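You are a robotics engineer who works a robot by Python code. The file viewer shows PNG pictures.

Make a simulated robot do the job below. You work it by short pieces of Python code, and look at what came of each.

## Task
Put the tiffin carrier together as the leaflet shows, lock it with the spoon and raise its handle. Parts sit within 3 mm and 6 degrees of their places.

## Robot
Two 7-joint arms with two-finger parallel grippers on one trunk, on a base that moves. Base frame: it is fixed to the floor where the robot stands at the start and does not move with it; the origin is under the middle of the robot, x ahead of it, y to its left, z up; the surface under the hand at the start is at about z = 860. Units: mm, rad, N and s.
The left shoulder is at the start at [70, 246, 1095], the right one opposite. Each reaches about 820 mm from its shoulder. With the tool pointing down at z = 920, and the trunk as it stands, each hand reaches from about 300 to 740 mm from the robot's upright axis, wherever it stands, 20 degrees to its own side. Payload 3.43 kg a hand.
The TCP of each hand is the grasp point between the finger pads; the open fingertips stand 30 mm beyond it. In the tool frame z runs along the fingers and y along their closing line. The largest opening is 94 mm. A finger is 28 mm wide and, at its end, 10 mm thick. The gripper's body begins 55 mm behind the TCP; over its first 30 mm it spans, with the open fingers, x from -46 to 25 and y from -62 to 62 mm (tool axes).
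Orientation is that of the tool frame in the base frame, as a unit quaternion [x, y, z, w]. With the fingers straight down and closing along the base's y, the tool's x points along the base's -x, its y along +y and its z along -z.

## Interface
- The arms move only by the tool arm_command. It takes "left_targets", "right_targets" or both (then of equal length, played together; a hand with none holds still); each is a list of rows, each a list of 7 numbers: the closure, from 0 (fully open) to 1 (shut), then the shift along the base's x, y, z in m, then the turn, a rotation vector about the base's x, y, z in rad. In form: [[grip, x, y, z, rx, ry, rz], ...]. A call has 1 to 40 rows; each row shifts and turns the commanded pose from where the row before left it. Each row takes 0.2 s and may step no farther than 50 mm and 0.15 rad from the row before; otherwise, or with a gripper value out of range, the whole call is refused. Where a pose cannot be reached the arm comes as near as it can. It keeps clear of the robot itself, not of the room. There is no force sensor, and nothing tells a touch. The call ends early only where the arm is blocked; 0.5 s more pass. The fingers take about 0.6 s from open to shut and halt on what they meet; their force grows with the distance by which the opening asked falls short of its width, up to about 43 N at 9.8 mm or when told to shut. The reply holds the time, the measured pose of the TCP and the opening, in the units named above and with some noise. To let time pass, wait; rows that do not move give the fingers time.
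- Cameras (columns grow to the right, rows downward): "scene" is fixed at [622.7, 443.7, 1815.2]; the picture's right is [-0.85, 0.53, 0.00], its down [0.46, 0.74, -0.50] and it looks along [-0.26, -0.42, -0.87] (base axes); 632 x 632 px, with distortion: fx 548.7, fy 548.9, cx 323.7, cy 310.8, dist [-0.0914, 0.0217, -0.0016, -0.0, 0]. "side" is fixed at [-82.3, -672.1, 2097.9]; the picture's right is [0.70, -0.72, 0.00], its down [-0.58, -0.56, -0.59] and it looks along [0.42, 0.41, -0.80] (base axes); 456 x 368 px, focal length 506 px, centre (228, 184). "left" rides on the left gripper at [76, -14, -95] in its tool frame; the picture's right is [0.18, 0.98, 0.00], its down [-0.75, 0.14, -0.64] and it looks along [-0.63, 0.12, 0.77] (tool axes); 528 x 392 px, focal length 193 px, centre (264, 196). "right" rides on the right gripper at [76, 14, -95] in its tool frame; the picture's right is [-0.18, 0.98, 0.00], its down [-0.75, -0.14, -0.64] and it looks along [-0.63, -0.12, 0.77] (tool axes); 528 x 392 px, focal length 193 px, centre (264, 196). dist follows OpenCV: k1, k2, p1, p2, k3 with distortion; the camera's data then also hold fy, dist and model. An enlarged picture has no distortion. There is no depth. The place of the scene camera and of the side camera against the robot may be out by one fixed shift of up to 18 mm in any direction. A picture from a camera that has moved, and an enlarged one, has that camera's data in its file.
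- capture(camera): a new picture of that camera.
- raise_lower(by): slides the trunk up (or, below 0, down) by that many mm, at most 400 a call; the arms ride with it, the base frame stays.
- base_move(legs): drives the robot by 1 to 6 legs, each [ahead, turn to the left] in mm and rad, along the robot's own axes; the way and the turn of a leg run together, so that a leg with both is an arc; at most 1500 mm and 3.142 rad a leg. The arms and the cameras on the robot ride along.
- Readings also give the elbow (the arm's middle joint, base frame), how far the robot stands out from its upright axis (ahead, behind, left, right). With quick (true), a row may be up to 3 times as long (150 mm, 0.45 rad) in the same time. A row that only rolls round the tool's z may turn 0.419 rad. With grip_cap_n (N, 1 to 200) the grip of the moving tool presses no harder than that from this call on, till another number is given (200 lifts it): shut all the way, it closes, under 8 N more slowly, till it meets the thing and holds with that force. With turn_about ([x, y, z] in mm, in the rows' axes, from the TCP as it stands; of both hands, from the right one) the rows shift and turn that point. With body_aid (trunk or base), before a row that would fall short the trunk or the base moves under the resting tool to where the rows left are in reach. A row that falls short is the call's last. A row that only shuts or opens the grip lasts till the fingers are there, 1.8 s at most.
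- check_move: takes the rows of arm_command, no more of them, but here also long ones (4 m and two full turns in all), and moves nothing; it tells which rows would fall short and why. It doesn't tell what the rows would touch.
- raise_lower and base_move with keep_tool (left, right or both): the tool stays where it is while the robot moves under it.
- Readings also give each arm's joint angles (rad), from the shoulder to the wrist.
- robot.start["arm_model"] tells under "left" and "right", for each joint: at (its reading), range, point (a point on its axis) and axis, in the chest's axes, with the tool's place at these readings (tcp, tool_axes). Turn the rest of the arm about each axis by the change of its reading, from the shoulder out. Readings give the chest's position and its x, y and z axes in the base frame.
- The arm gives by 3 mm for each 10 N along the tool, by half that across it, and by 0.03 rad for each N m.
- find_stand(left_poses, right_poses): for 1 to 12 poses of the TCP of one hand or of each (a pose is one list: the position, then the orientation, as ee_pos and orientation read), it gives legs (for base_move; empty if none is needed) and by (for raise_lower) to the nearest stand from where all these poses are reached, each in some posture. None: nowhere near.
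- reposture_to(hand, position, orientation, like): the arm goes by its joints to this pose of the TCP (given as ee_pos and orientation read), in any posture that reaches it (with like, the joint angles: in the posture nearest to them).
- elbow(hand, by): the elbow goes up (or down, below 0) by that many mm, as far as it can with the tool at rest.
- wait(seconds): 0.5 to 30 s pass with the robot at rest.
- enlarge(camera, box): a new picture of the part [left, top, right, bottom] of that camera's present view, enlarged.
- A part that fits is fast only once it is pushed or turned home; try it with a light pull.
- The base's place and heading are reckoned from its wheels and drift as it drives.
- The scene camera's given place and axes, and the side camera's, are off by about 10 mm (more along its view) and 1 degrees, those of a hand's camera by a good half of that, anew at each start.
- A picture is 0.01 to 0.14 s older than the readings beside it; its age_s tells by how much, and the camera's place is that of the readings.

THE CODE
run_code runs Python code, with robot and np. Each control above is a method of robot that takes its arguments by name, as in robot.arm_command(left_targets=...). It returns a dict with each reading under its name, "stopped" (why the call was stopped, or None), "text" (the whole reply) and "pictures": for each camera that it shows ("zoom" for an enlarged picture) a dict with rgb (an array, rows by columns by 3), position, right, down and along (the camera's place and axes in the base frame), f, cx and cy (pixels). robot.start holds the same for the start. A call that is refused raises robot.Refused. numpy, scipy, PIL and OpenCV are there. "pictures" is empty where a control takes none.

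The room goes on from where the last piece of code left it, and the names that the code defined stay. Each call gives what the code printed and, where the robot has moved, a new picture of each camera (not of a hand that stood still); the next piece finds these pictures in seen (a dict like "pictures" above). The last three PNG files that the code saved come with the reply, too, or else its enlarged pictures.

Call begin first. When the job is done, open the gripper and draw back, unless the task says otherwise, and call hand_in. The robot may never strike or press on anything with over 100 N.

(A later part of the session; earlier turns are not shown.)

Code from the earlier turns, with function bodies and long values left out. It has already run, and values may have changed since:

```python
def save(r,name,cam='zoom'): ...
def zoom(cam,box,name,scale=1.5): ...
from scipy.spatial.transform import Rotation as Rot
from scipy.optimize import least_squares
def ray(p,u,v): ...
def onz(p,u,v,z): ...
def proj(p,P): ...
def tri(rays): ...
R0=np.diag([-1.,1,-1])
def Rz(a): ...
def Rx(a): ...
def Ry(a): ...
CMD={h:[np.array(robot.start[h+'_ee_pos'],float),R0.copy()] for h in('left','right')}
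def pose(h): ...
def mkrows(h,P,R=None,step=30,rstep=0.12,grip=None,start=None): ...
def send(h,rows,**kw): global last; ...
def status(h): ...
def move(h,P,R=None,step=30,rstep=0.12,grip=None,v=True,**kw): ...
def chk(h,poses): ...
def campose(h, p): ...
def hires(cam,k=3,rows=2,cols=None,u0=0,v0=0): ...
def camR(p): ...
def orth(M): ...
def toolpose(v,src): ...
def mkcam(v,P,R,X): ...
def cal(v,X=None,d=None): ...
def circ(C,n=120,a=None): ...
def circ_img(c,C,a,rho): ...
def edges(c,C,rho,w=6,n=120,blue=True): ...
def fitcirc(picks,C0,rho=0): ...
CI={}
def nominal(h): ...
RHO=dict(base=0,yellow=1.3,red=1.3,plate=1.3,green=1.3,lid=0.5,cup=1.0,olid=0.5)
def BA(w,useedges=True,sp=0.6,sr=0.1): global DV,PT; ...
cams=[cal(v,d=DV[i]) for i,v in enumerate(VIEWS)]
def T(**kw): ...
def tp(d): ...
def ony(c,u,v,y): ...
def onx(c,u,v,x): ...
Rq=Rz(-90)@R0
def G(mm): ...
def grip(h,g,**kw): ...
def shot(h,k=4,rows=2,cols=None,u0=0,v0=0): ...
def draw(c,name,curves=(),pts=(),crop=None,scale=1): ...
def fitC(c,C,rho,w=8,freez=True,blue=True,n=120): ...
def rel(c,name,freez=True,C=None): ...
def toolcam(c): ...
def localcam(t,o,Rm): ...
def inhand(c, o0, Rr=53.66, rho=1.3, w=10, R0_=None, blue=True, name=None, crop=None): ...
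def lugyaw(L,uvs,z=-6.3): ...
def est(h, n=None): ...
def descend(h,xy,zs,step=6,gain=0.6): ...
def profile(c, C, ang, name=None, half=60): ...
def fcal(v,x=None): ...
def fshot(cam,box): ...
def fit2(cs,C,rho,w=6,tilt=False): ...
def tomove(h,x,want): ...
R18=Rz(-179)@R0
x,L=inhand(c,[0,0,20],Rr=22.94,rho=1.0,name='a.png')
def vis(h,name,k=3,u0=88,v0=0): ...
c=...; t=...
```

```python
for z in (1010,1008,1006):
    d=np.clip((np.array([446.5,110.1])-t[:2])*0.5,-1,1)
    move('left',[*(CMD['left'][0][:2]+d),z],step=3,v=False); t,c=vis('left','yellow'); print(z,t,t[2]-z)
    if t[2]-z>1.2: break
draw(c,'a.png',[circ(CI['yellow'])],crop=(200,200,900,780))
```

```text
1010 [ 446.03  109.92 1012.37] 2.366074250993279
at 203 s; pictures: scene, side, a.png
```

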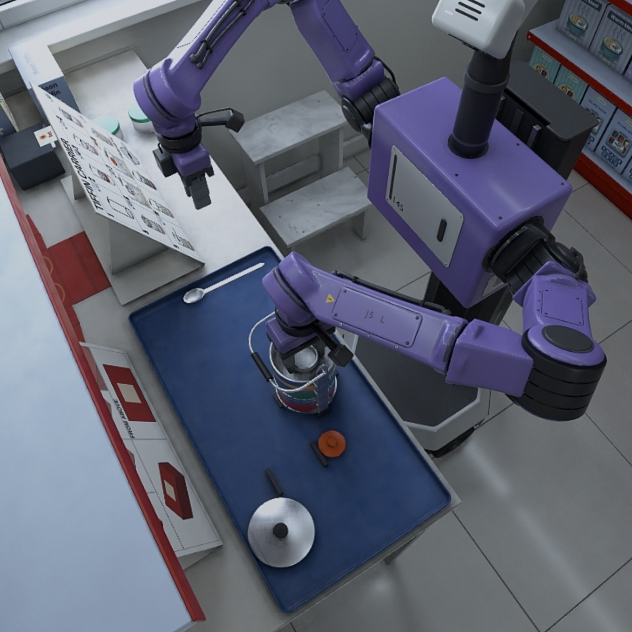

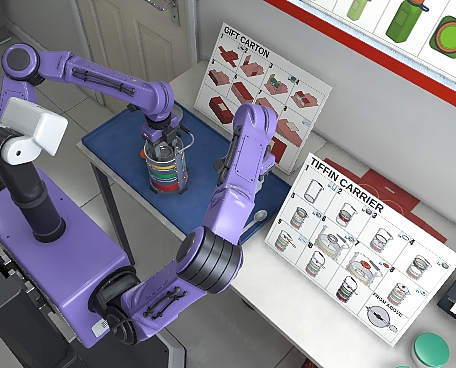

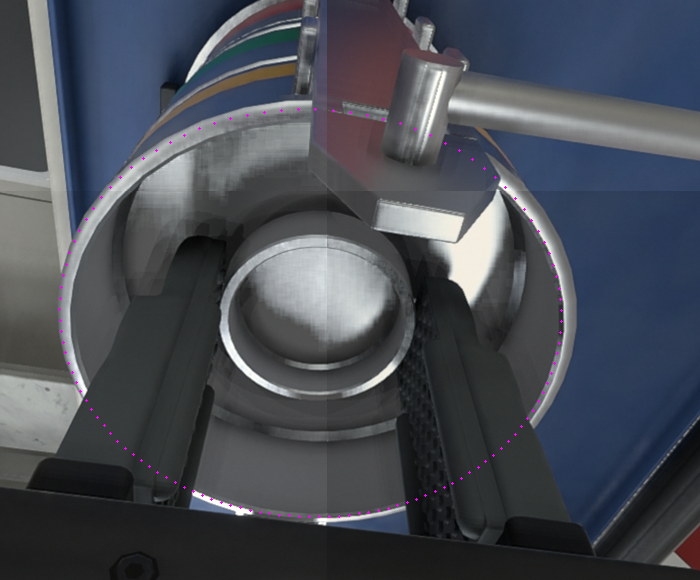

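```python
move('left',[*CMD['left'][0][:2],1011.5],v=False)
grip('left',G(57))
move('left',[*CMD['left'][0][:2],1050],step=8,v=False)
c=shot('left',4,2,2,132,0); Cy,_,_=fitC(c,CI['yellow'],1.3)
C0=np.array([447,110.2,990.6,22.94]); C0[:3]+=Cy[:3]-CI['yellow'][:3]
Cc,n,m=fitC(c,C0,1.0,w=4,blue=False,freez=False); print(Cy,Cc,n,m,'cup minus yellow',Cc[:3]-Cy[:3])
draw(c,'a.png',[circ(Cy),circ(Cc)],crop=(150,200,900,780))
move('left',[*CMD['left'][0][:2],1120],step=20,v=False)
move('left',[470,300,1120],Rq,v=False,grip=G(30))
move('left',[470,310,960],Rq)
co=shot('left',6,2,2,176,80)
draw(co,'b.png',[circ([466.5,230.6,867.7,24.2]),circ([466.85,230.85,874.8,6],30)])
p=zoom('side',[135,140,160,165],'c.png',1.6)
```

```text
opening 57.1
[ 448.64  111.78 1008.15   53.6 ] [448.12 111.14 991.21  22.94] 120 1.708327096327199 cup minus yellow [ -0.52  -0.65 -16.94]
left pos [470.7 311.9 960.2] err [0.7 1.9 0.2] rot err deg [ 0.    0.   -0.16] open 30.5 q [ 2.22  1.15  0.98  1.91 -0.76 -1.81 -0.33]
at 210 s; pictures: scene, left, side, a.png, b.png, c.png
```

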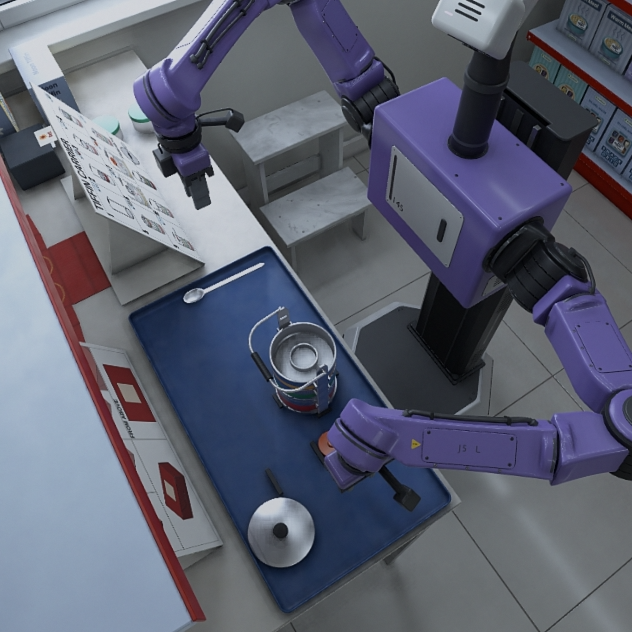

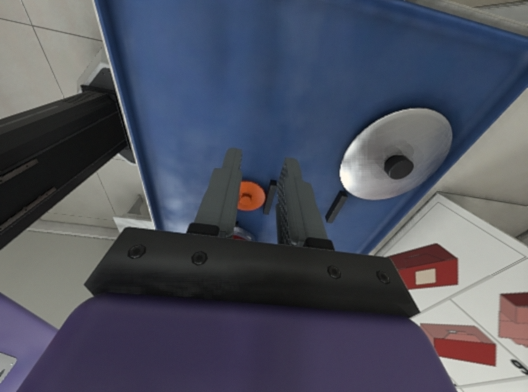

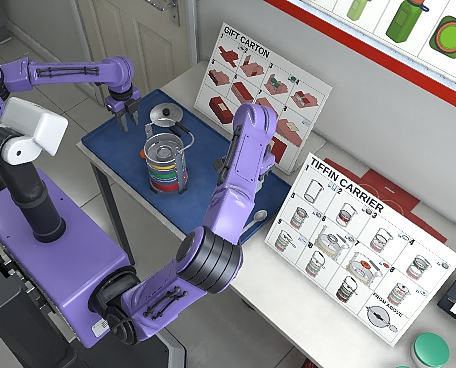

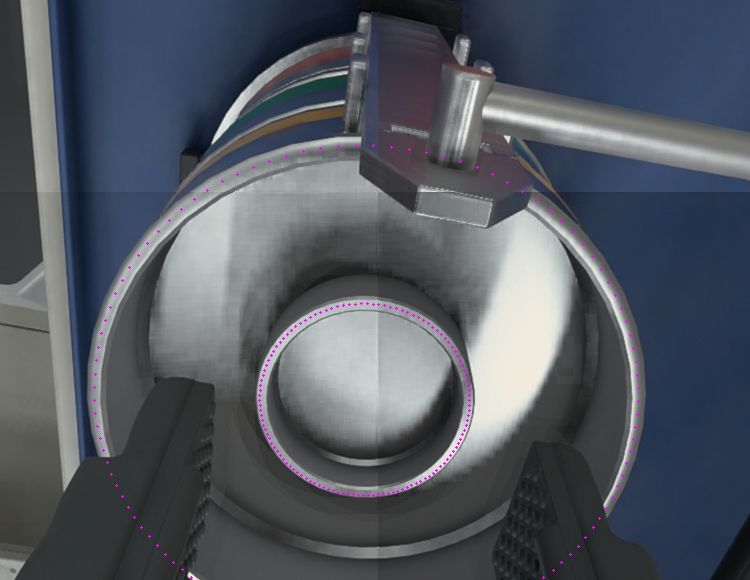

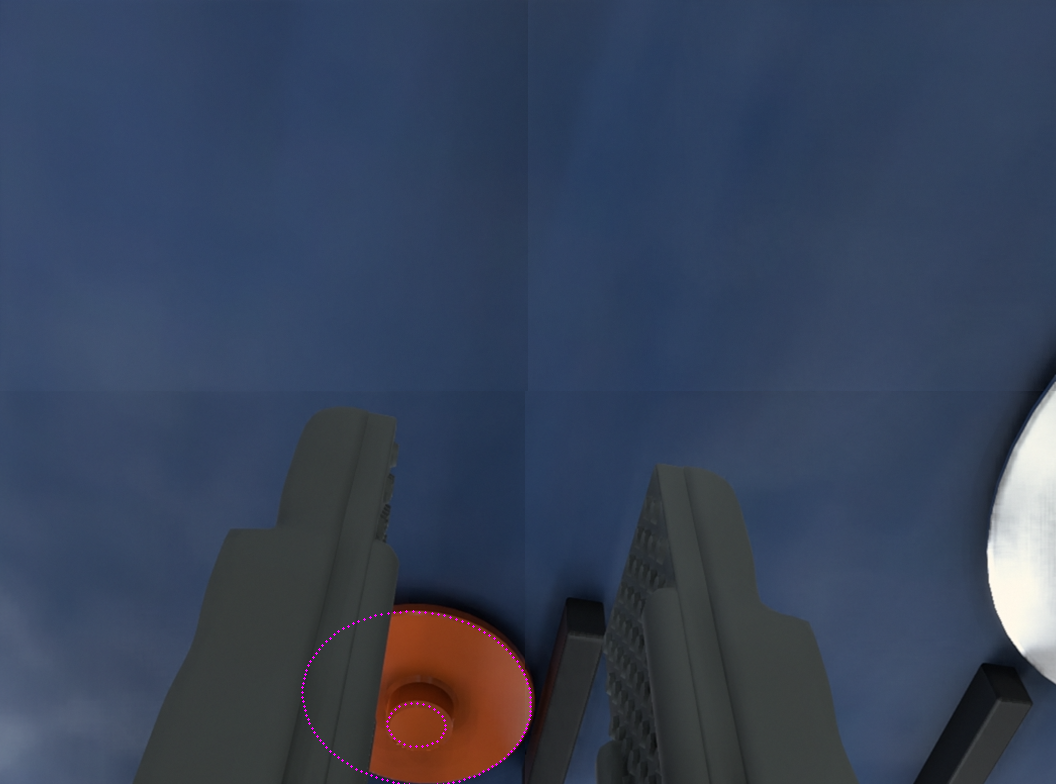

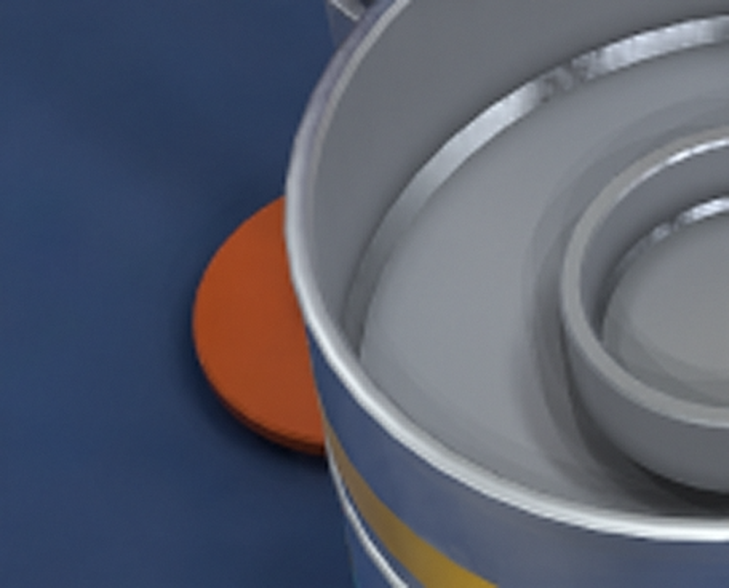

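```python
CI['cup']=np.array([446.8,109.7,990.6,22.94])
RHO['olid']=1.2; Co=np.array([466.5,230.6,866.7,23.0]); use=[cams[i] for i in(0,1,5,6,9,14,15)]
for w in (5,3):
    E=[edges(cc,Co,1.2,w=w) for cc in use]
    def f(C): 
        return np.concatenate([((e[:,1:]-circ_img(cc,C,e[:,0],1.2)[0])*circ_img(cc,C,e[:,0],1.2)[1]).sum(1) for cc,e in zip(use,E) if len(e)])
    s=least_squares(f,Co,loss='soft_l1',f_scale=.5); Co=s.x
print(Co,np.median(np.abs(s.fun))); CI['olid']=Co
Rt=Rx(-10)@Rq; ax=Rt[:,2]
To=np.array([Co[0],Co[1],869.7])-Rt@np.array([6,0,30]); print(To)
off=np.array([1.0,2.3,-0.3])
chk('left',[(To-ax*60,Rt),(To,Rt)])
move('left',To-ax*60+[0,30,0]-off,Rt,step=15,grip=G(26))
move('left',To-ax*25-off,Rt,step=10)
c=shot('left',6,2,2,176,80); t=rel(c,'olid'); print('want',To-ax*25)
draw(c,'a.png',[circ(Co),circ([466.85,230.85,874.8,6],30)],crop=(200,200,900,780))
p=zoom('side',[100,90,210,190],'c.png',2); p=zoom('scene',[270,340,400,470],'b.png',1.2)
```

```text
[466.91 230.5  866.63  22.88] 0.48519925685142595
[466.91 229.8  900.29]
every row is in reach
left pos [468.4 269.5 961.4] err [2.49 1.58 1.73] rot err deg [ 0.18  0.07 -0.09] open 26.1 q [ 2.19  1.14  1.01  1.93 -0.7  -1.67 -0.37]
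left pos [467.6 233.7 927.2] err [1.69 1.86 1.99] rot err deg [ 0.1   0.15 -0.09] open 26.1 q [ 2.1   1.06  1.02  1.96 -0.79 -1.53 -0.34]
olid fit [467.25 231.68 868.26  22.88] 73 0.81 camP [467.68 234.32 925.03] => tool in model frame [467.34 233.15 923.4 ]  minus cmd [ 1.43  1.31 -1.81]
want [466.91 234.14 924.91]
at 213 s; pictures: scene, left, side, a.png, c.png, b.png
```

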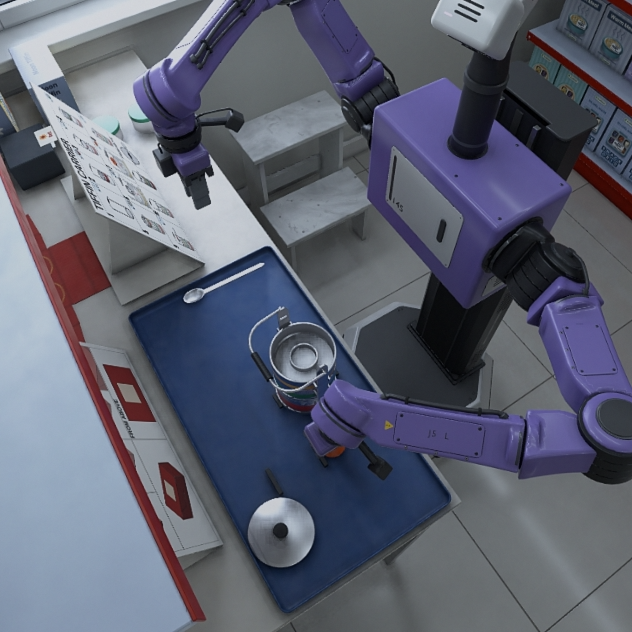

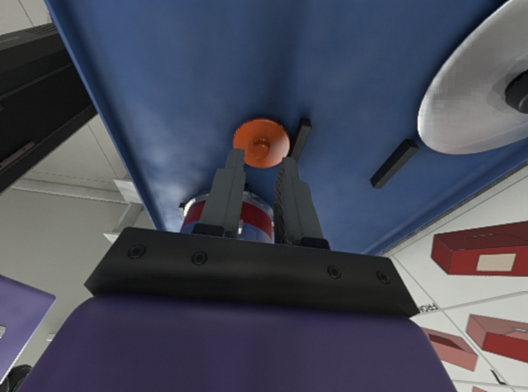

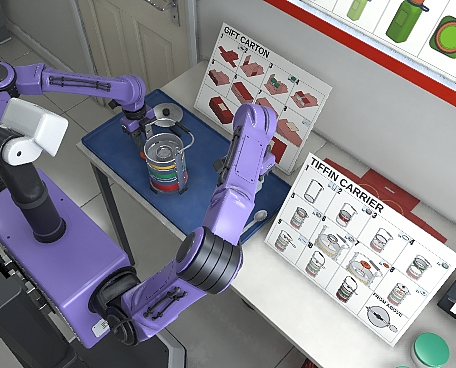

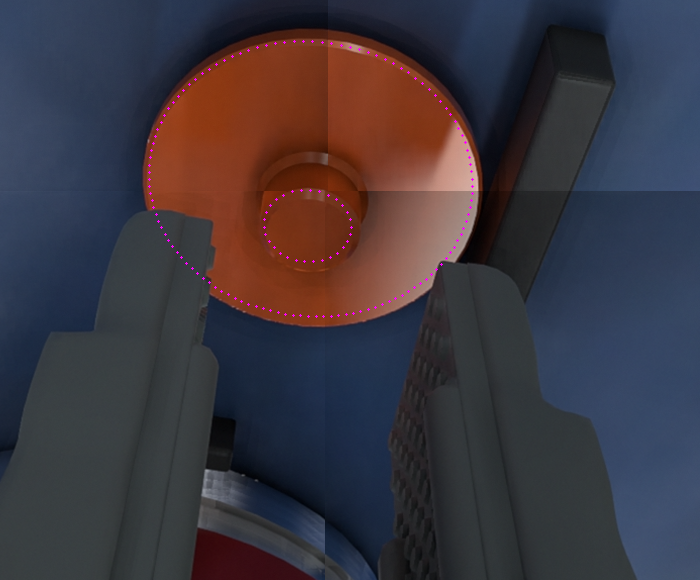

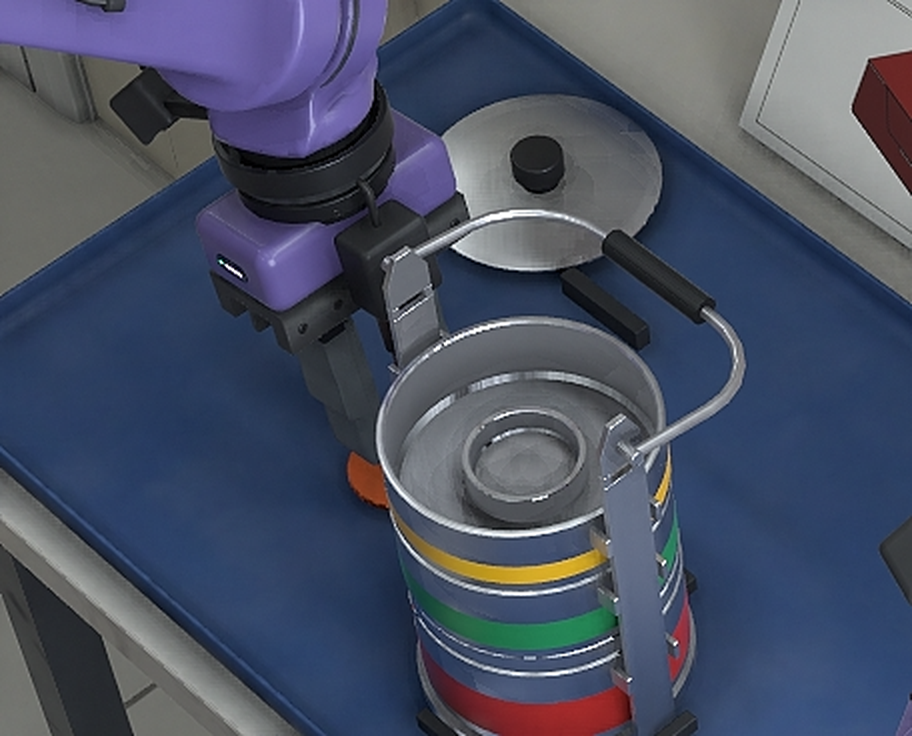

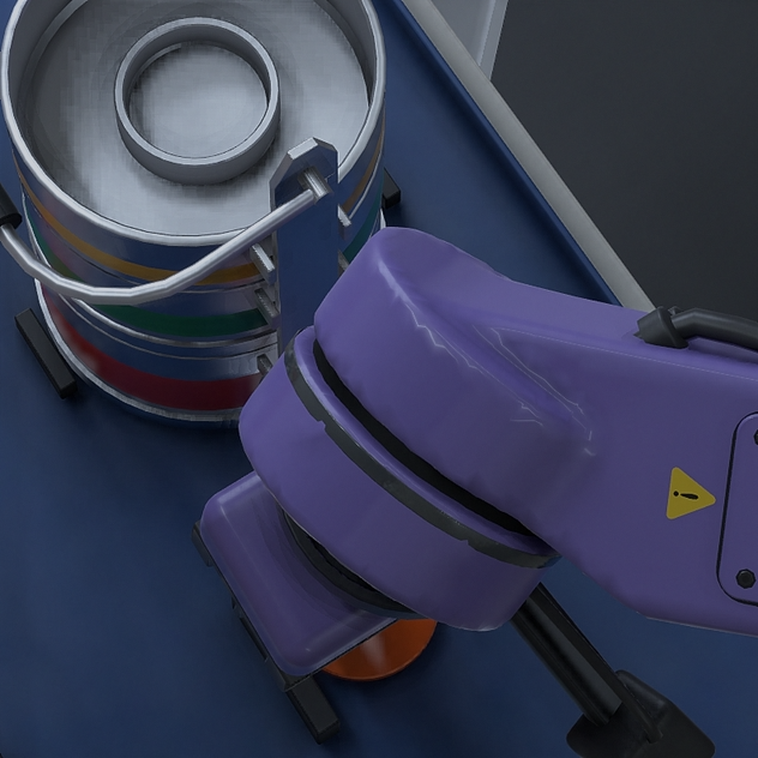

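```python
grip('left',G(22))
off=est('left')-CMD['left'][0]; print(off)
move('left',To-ax*4-off,Rt,step=6)
for k in range(4):
    c=shot('left',6,2,2,176,80); C,n,m=fitC(c,Co,1.2); P,R=toolpose(c['v'],'cam'); t=P-(C[:3]-Co[:3]); e=est('left')
    print('vis',t,'est',e,'cmd',CMD['left'][0],n,m)
    if e[2]<To[2]+0.3: break
    move('left',CMD['left'][0]+[np.clip(To[0]-t[0],-1,1)*.6,-0.3,-1.8],Rt,v=False)
draw(c,'a.png',[circ(Co),circ([466.85,230.85,874.8,6],30)],crop=(200,300,900,780))
```

```text
opening 22.2
[1.6  2.29 0.04]
left pos [467.  230.8 904.6] err [1.7  2.59 0.42] rot err deg [ 0.1   0.15 -0.09] open 22.2 q [ 2.06  1.05  1.    1.97 -0.85 -1.47 -0.35]
vis [466.8  230.23 902.09] est [467.35 230.44 903.63] cmd [465.3  228.21 904.18] 36 0.31635646240951115
vis [466.9  230.19 900.7 ] est [466.82 231.3  902.5 ] cmd [465.37 227.91 902.38] 35 0.3582857206803541
vis [466.32 229.74 900.08] est [466.75 230.74 901.61] cmd [465.37 227.61 900.58] 38 0.39253937340551814
vis [466.26 229.31 899.54] est [466.74 230.66 901.44] cmd [465.72 227.31 898.78] 42 0.691003001263319
at 217 s; pictures: scene, left, side, a.png
```

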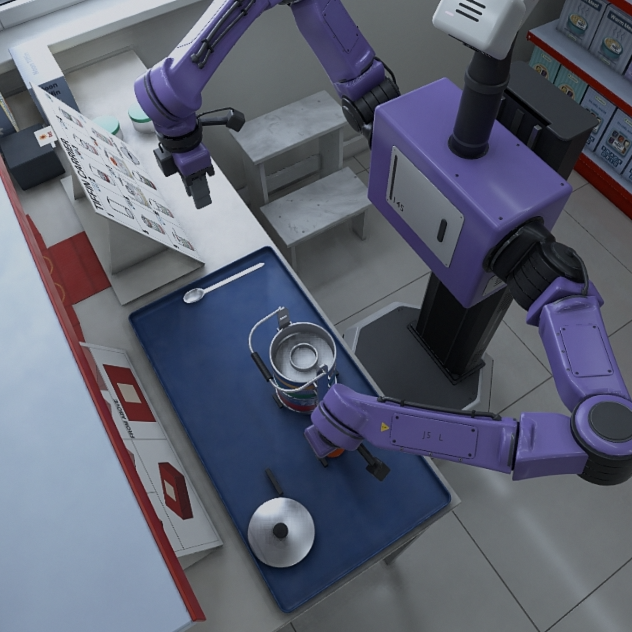

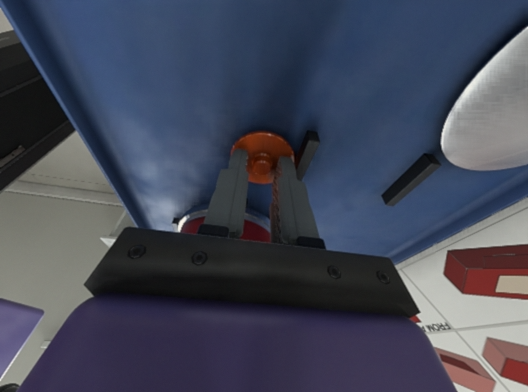

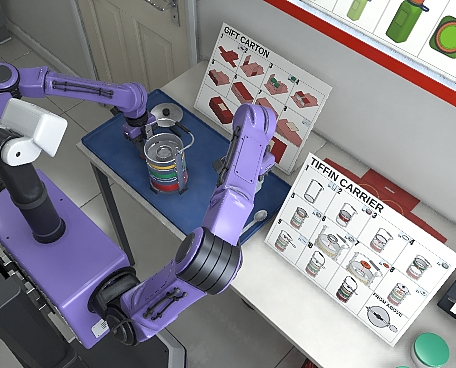

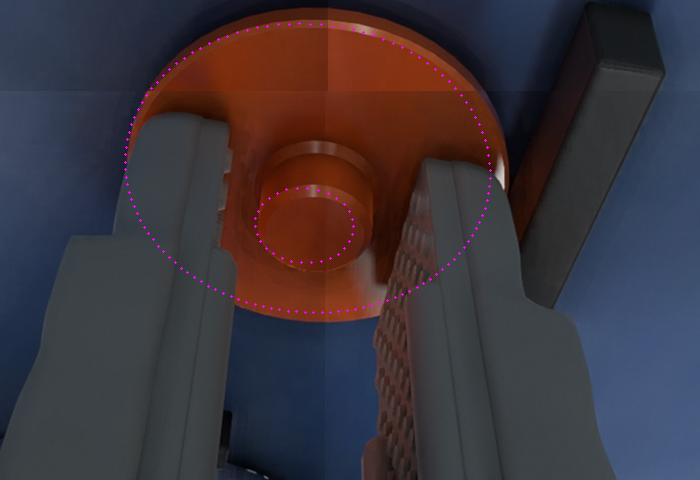

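```python
move('left',[465.3,227.9,901.8],Rt,step=3)
c0=shot('left',6,2,2,176,80); t0=rel(c0,'olid'); 
grip('left',1.0,grip_cap_n=20)
move('left',CMD['left'][0]+[0,3,20],Rt,step=5)
c=shot('left',6,2,2,176,80)
tl=Rot.from_matrix(Rt.T@R0.T@np.eye(3)).as_rotvec()
o0=Rt.T@(Co[:3]-t0); rv=Rot.from_matrix(Rt.T@Rq@np.diag([-1.,1,-1]).T@np.diag([-1.,1,-1])).as_rotvec(); print(o0,np.degrees(rv))
x0,L0=inhand(c0,o0,Rr=22.88,rho=1.2,R0_=rv[:2],w=6)
x,L=inhand(c,o0,Rr=22.88,rho=1.2,R0_=rv[:2],name='a.png',crop=(200,250,900,700)); xo=x.copy()
```

```text
left pos [467.  230.6 902. ] err [1.7 2.7 0.2] rot err deg [ 0.18  0.07 -0.09] open 22.1 q [ 2.06  1.05  1.    1.96 -0.85 -1.46 -0.36]
olid fit [467.85 230.25 867.27  22.88] 38 0.29 camP [467.85 229.62 900.59] => tool in model frame [466.91 229.87 899.95]  minus cmd [ 1.61  1.97 -1.85]
opening 12.5
left pos [467.2 233.5 921.8] err [1.9 2.6 0. ] rot err deg [ 0.1   0.15 -0.09] open 12.4 q [ 2.11  1.06  1.    1.96 -0.8  -1.51 -0.35]
[ 6.41 -0.   32.71] [-0. 10.  0.]
in hand: centre [ 5.34  0.33 34.9 ] tilt deg (tool x,y) [-0.17  7.78] 59 0.2
in hand: centre [ 4.77  0.55 35.56] tilt deg (tool x,y) [0.9  7.14] 62 0.26
at 221 s; pictures: scene, left, side, a.png
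```

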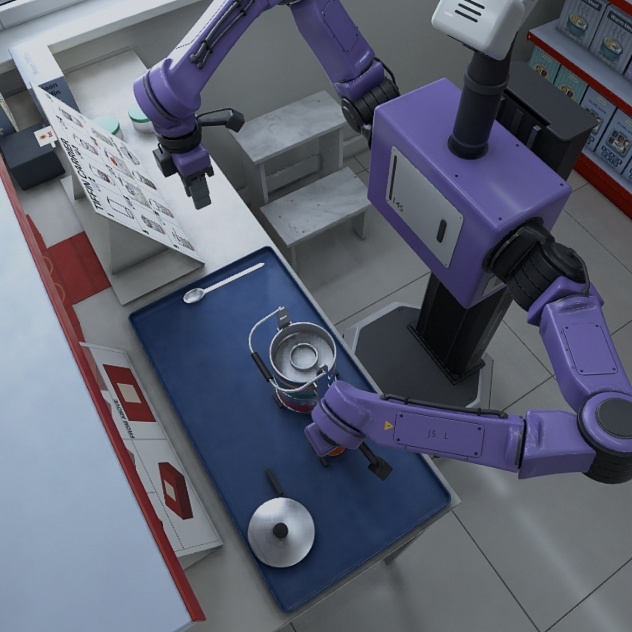

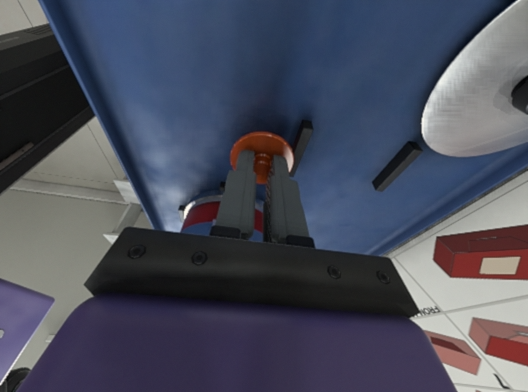

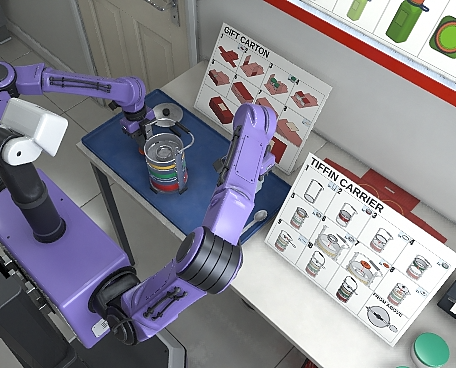

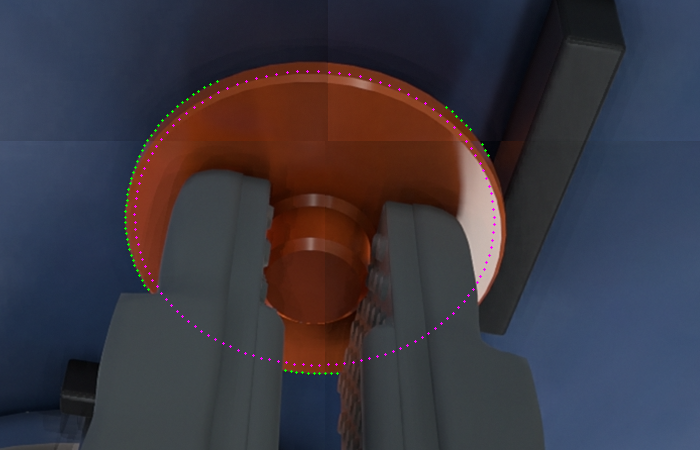

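```python
move('left',[466,270,990],Rt,step=20,v=False)
cs=[fshot('scene',[270,322,340,392]),fshot('side',[140,128,190,168])]
draw(cs[0],'b.png',[circ([446.8,109.7,991.6,24]),circ([446.8,109.7,991.6,20.7])],scale=1.3,crop=(130,130,500,500))
move('left',[460,260,1130],Rt,step=25,v=False)
move('left',[444.6,108,1130],Rt,step=25,v=False)
descend('left',(446.3,110.1),[1090,1055,1038],step=10)
t,c=vis('left','yellow'); print('vis',t)
cs=[fshot('scene',[270,322,340,392]),fshot('side',[140,128,190,168])]
P=t+[0.5,-0.4,-34.7]
draw(cs[0],'c.png',[circ([*P,24])],scale=1.3)
draw(cs[1],'d.png',[circ([*P,24])],scale=1.8)
```

```text
1090 est [ 446.86  110.61 1088.78] cmd [ 444.94  107.66 1090.  ]
1055 est [ 445.78  109.89 1054.65] cmd [ 444.6   107.35 1055.  ]
1038 est [ 446.46  109.39 1037.07] cmd [ 444.91  107.48 1038.  ]
vis [ 446.13  110.25 1036.59]
at 229 s; pictures: scene, left, side, b.png, c.png, d.png
```

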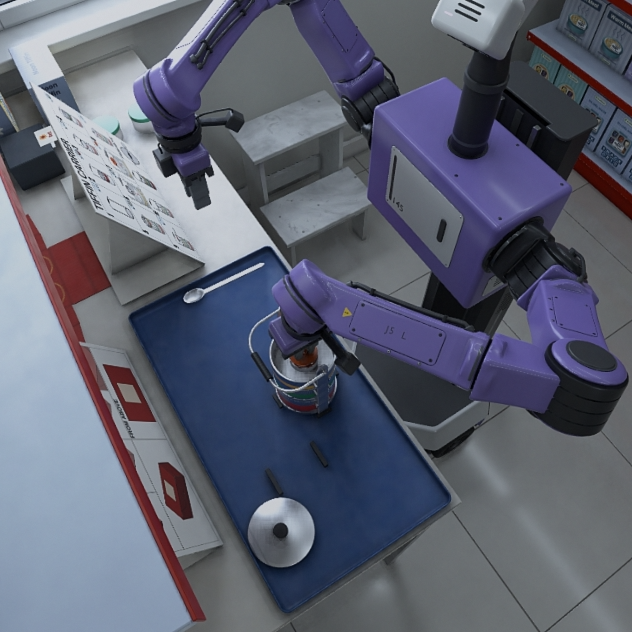

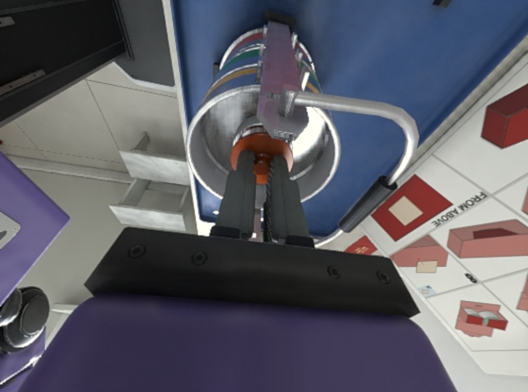

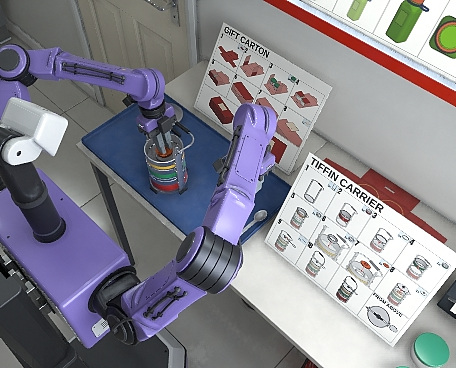

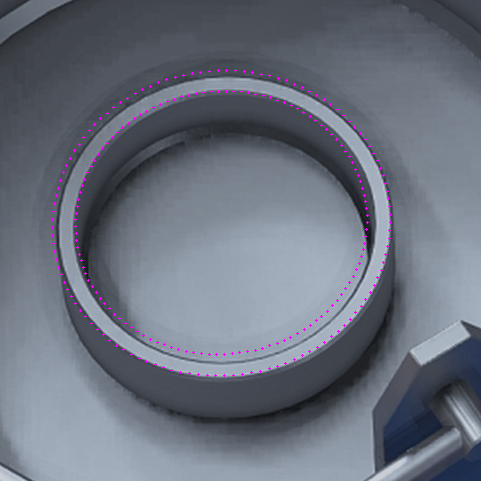

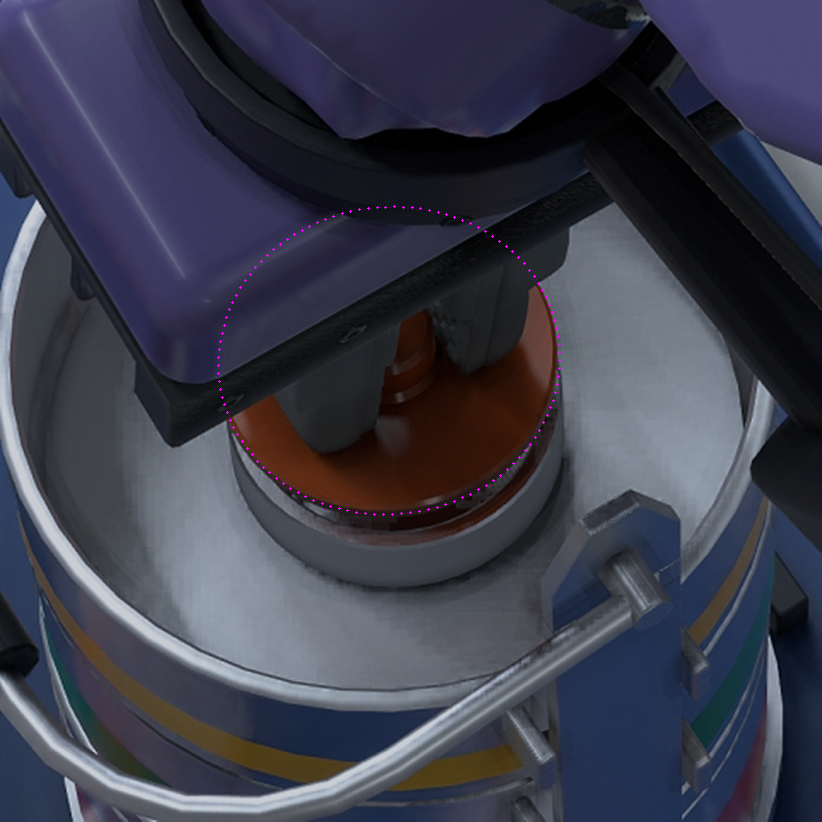

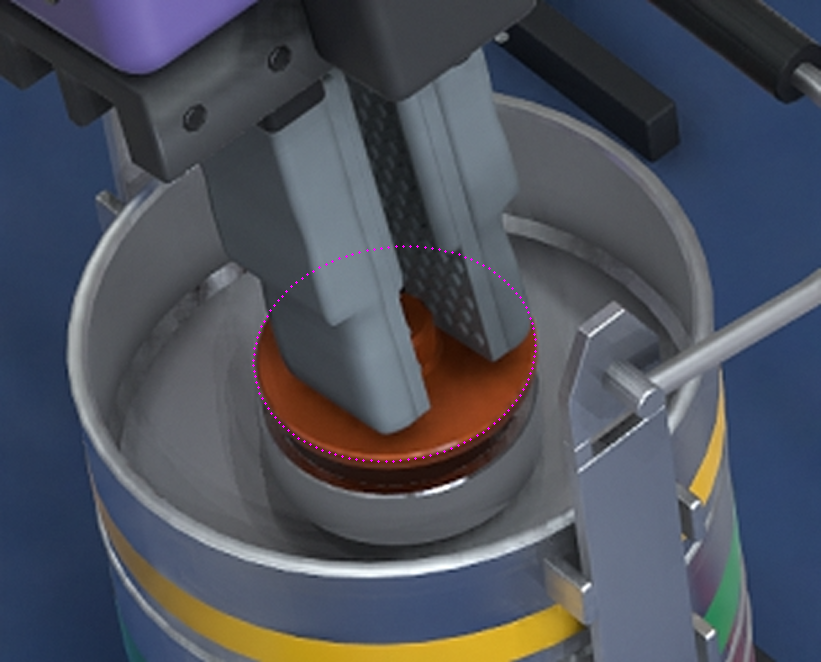

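```python
for z in (1033,1030.5,1028.5,1026.5,1025):
    d=np.clip((np.array([446.15,110.6])-t[:2])*0.5,-1,1)
    move('left',[*(CMD['left'][0][:2]+d),z],step=3,v=False); t,c=vis('left','yellow'); print(z,t,t[2]-z)
    if t[2]-z>0.8: break
zoom('side',[145,132,185,164],'d.png',1.6)
```

```text
1033 [ 446.36  110.09 1032.04] -0.9550098837626138
1030.5 [ 445.58  110.65 1030.31] -0.18752383932405792
1028.5 [ 445.82  110.37 1028.19] -0.30605560729009085
1026.5 [ 445.75  110.4  1028.13] 1.6312405002258856
at 231 s; pictures: scene, left, side, d.png
```

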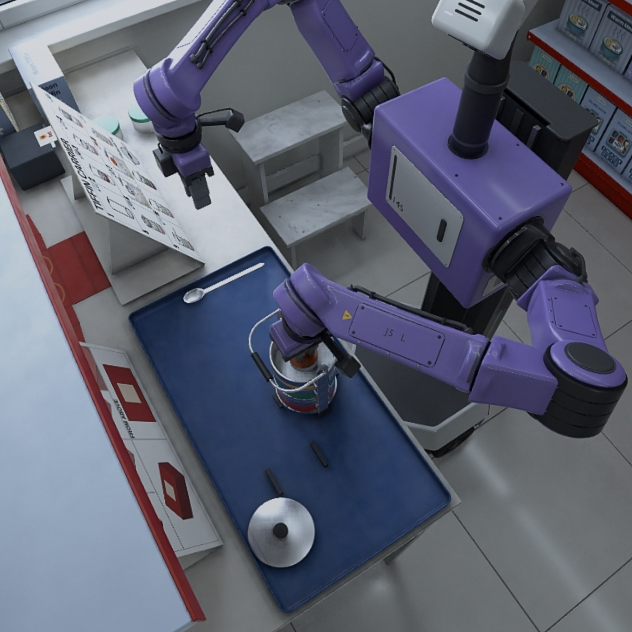

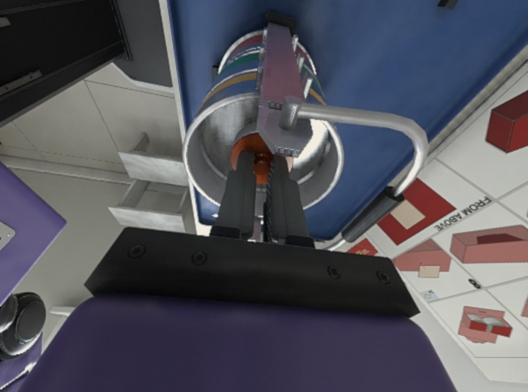

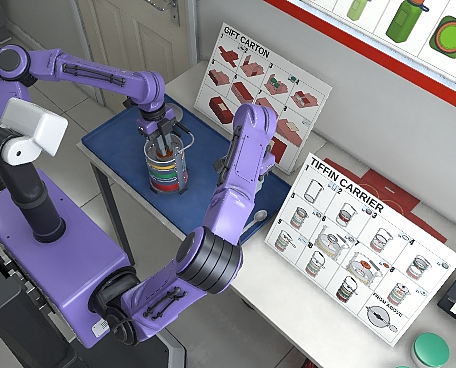

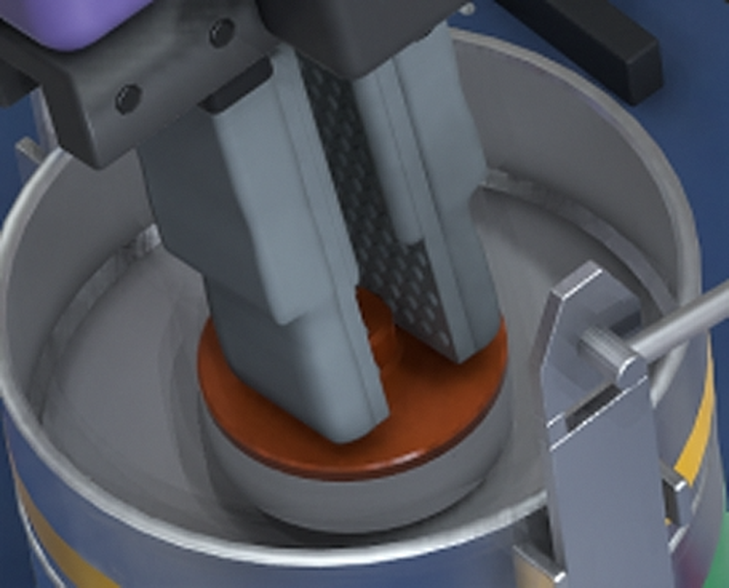

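```python
move('left',[*CMD['left'][0][:2],1029.0],v=False)
grip('left',G(22))
move('left',[*CMD['left'][0][:2],1045],step=5,v=False)
move('left',[*CMD['left'][0][:2],1125],step=20,v=False)
move('left',[580,300,1110],Rq,v=False,grip=G(34))
cs=[fshot('scene',[260,312,350,402]),fshot('side',[135,122,195,170])]
draw(cs[0],'b.png',[circ([447.2,110.2,993.3,24])],scale=1.3)
draw(cs[1],'c.png',[circ([447.2,110.2,993.3,24])],scale=1.8)
move('left',[615.5,309.5,945],Rq)
c=shot('left',4,2,2,132,0); t=rel(c,'lid'); rel(c,'lid',False)
draw(c,'a.png',[circ(CI['lid']),circ([617.4,311.9,884.8,10.5],40)])
```

```text
opening 24.0
left pos [617.1 312.1 944.4] err [ 1.6  2.6 -0.6] rot err deg [-0.32 -0.   -0.16] open 33.9 q [ 1.93  0.7   1.08  1.18 -0.68 -1.75 -0.65]
lid fit [617.06 312.32 869.64  54.47] 78 0.24 camP [615.75 312.21 944.38] => tool in model frame [616.19 311.91 943.84]  minus cmd [ 0.69  2.41 -1.16]
lid fit [617.07 312.26 869.09  54.47] 78 0.5 camP [615.75 312.21 944.38] => tool in model frame [616.18 311.97 944.38]  minus cmd [ 0.68  2.47 -0.62]
at 239 s; pictures: scene, left, side, b.png, c.png, a.png
```

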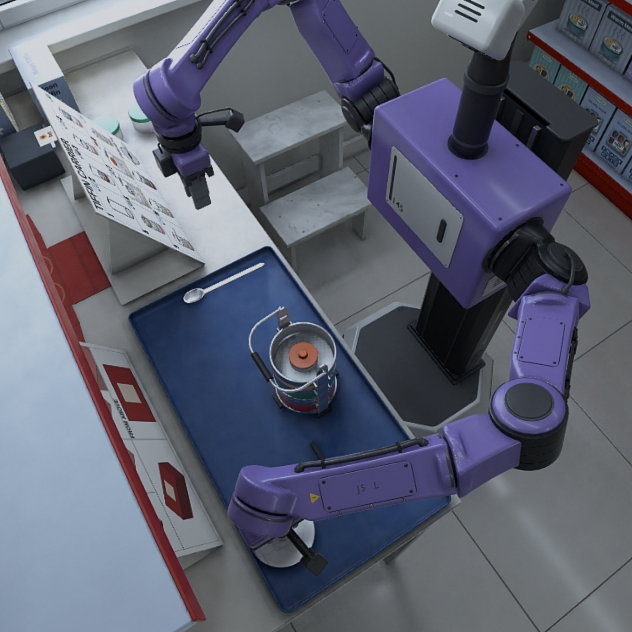

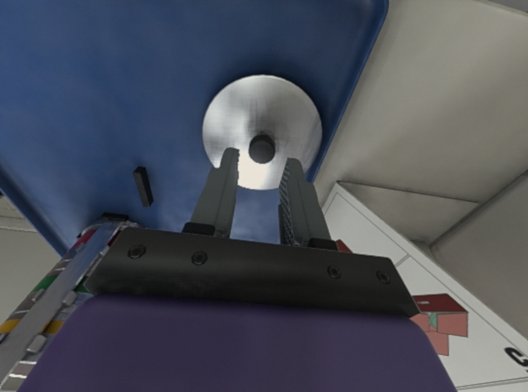

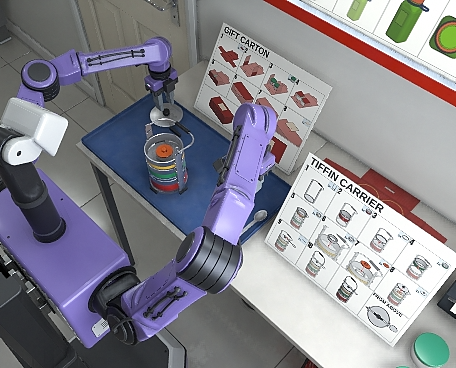

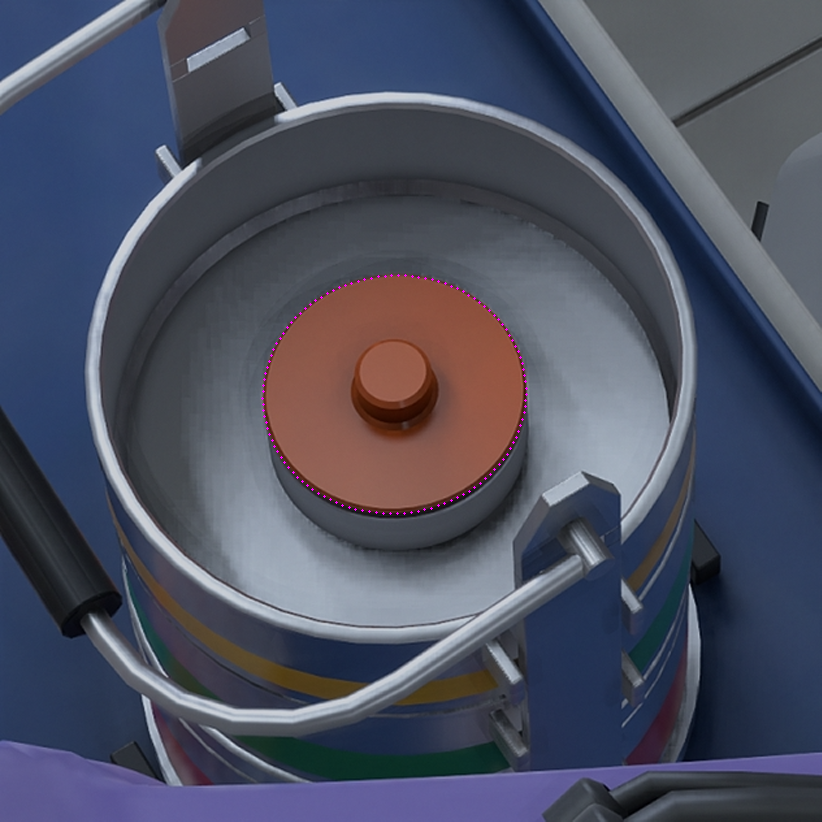

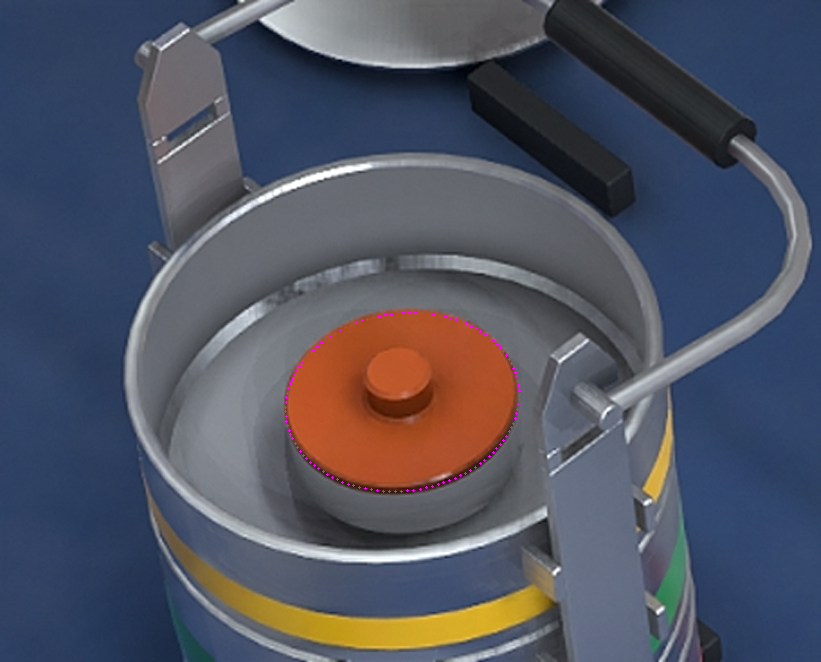

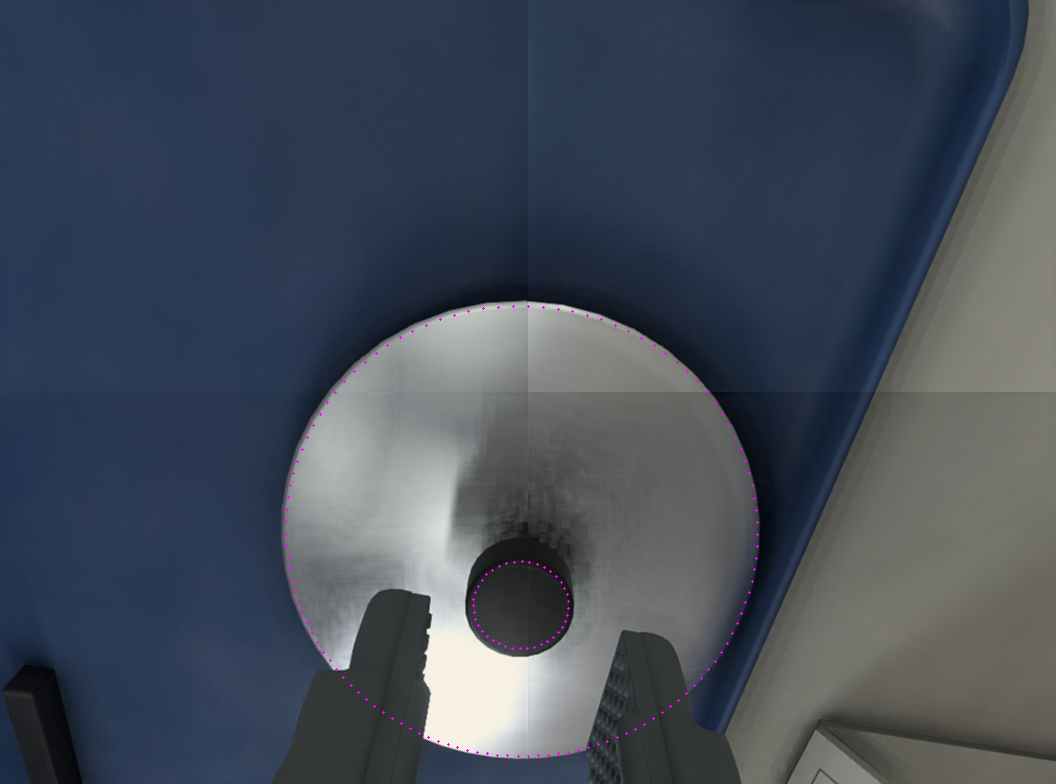

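```python
move('left',CMD['left'][0]+np.array([617.3,311.9,906.0])-t,step=8)
c=shot('left',4,2,2,132,20); x0,L=inhand(c,[0,0,37],Rr=54.47,rho=0.5)
grip('left',1.0,grip_cap_n=35)
move('left',CMD['left'][0]+[0,0,25],step=6)
c=shot('left',4,2,2,132,20); x,L=inhand(c,x0[:3],Rr=54.47,rho=0.5,name='a.png',crop=(100,150,950,784)); xl=x.copy()
```

```text
left pos [617.5 313.2 906.9] err [ 0.89  3.71 -0.26] rot err deg [-0.32 -0.   -0.16] open 33.9 q [ 1.88  0.7   1.06  1.19 -0.73 -1.65 -0.69]
in hand: centre [-0.48  0.1  36.58] tilt deg (tool x,y) [0.18 0.4 ] 104 0.25
opening 22.3
left pos [618.6 312.4 931.2] err [ 1.99  2.91 -0.96] rot err deg [-0.32 -0.   -0.16] open 22.3 q [ 1.9   0.71  1.09  1.18 -0.71 -1.72 -0.66]
in hand: centre [-0.6   0.67 37.04] tilt deg (tool x,y) [-0.14  0.47] 87 0.24
at 242 s; pictures: scene, left, side, a.png
```

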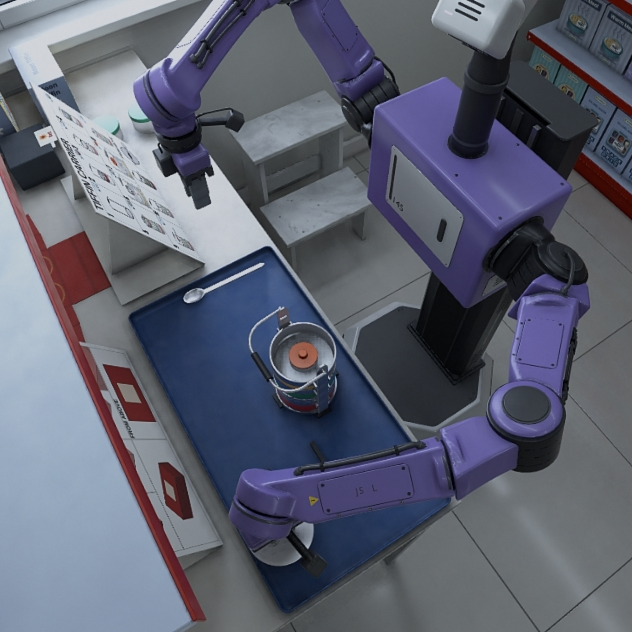

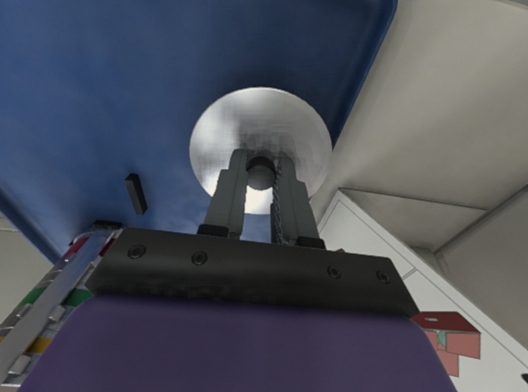

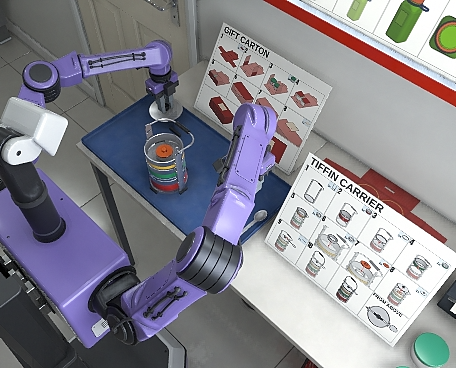

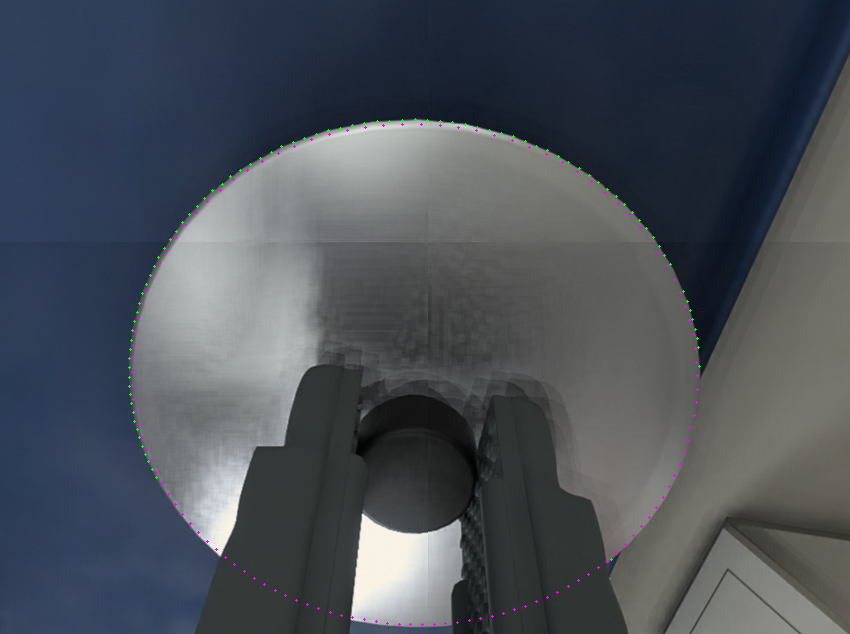

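```python
move('left',[590,290,1130],Rq,step=25,v=False)
move('left',[445.2,108,1130],Rq,step=25,v=False)
descend('left',(446.5,110.5),[1118,1110,1095,1075,1058],step=6)
c=shot('left',4,2,2,132,20); x,L=inhand(c,xl[:3],Rr=54.47,rho=0.5,w=4,name='a.png',crop=(100,0,950,700))
x=fit2([fshot('scene',[250,300,360,410]),fshot('side',[130,115,206,177])],[447.2,110,1020.5,54.47],0.5)
p=zoom('side',[135,118,200,170],'c.png',1.8)
```

```text
1118 est [ 447.01  109.66 1116.18] cmd [ 445.98  108.36 1118.  ]
1110 est [ 446.91  111.34 1109.59] cmd [ 445.67  108.86 1110.  ]
1095 est [ 446.16  111.43 1094.53] cmd [ 445.42  108.36 1095.  ]
1075 est [ 447.28  109.69 1073.46] cmd [ 445.63  107.8  1075.  ]
1058 est [ 445.66  111.33 1056.92] cmd [ 445.16  108.29 1058.  ]
in hand: centre [-0.62  0.72 37.22] tilt deg (tool x,y) [-0.11  0.07] 64 0.22
centre [ 446.75  111.01 1018.79] tilt [ 0. -0.] [30, 54] 0.61
at 252 s; pictures: scene, left, side, a.png, c.png
```

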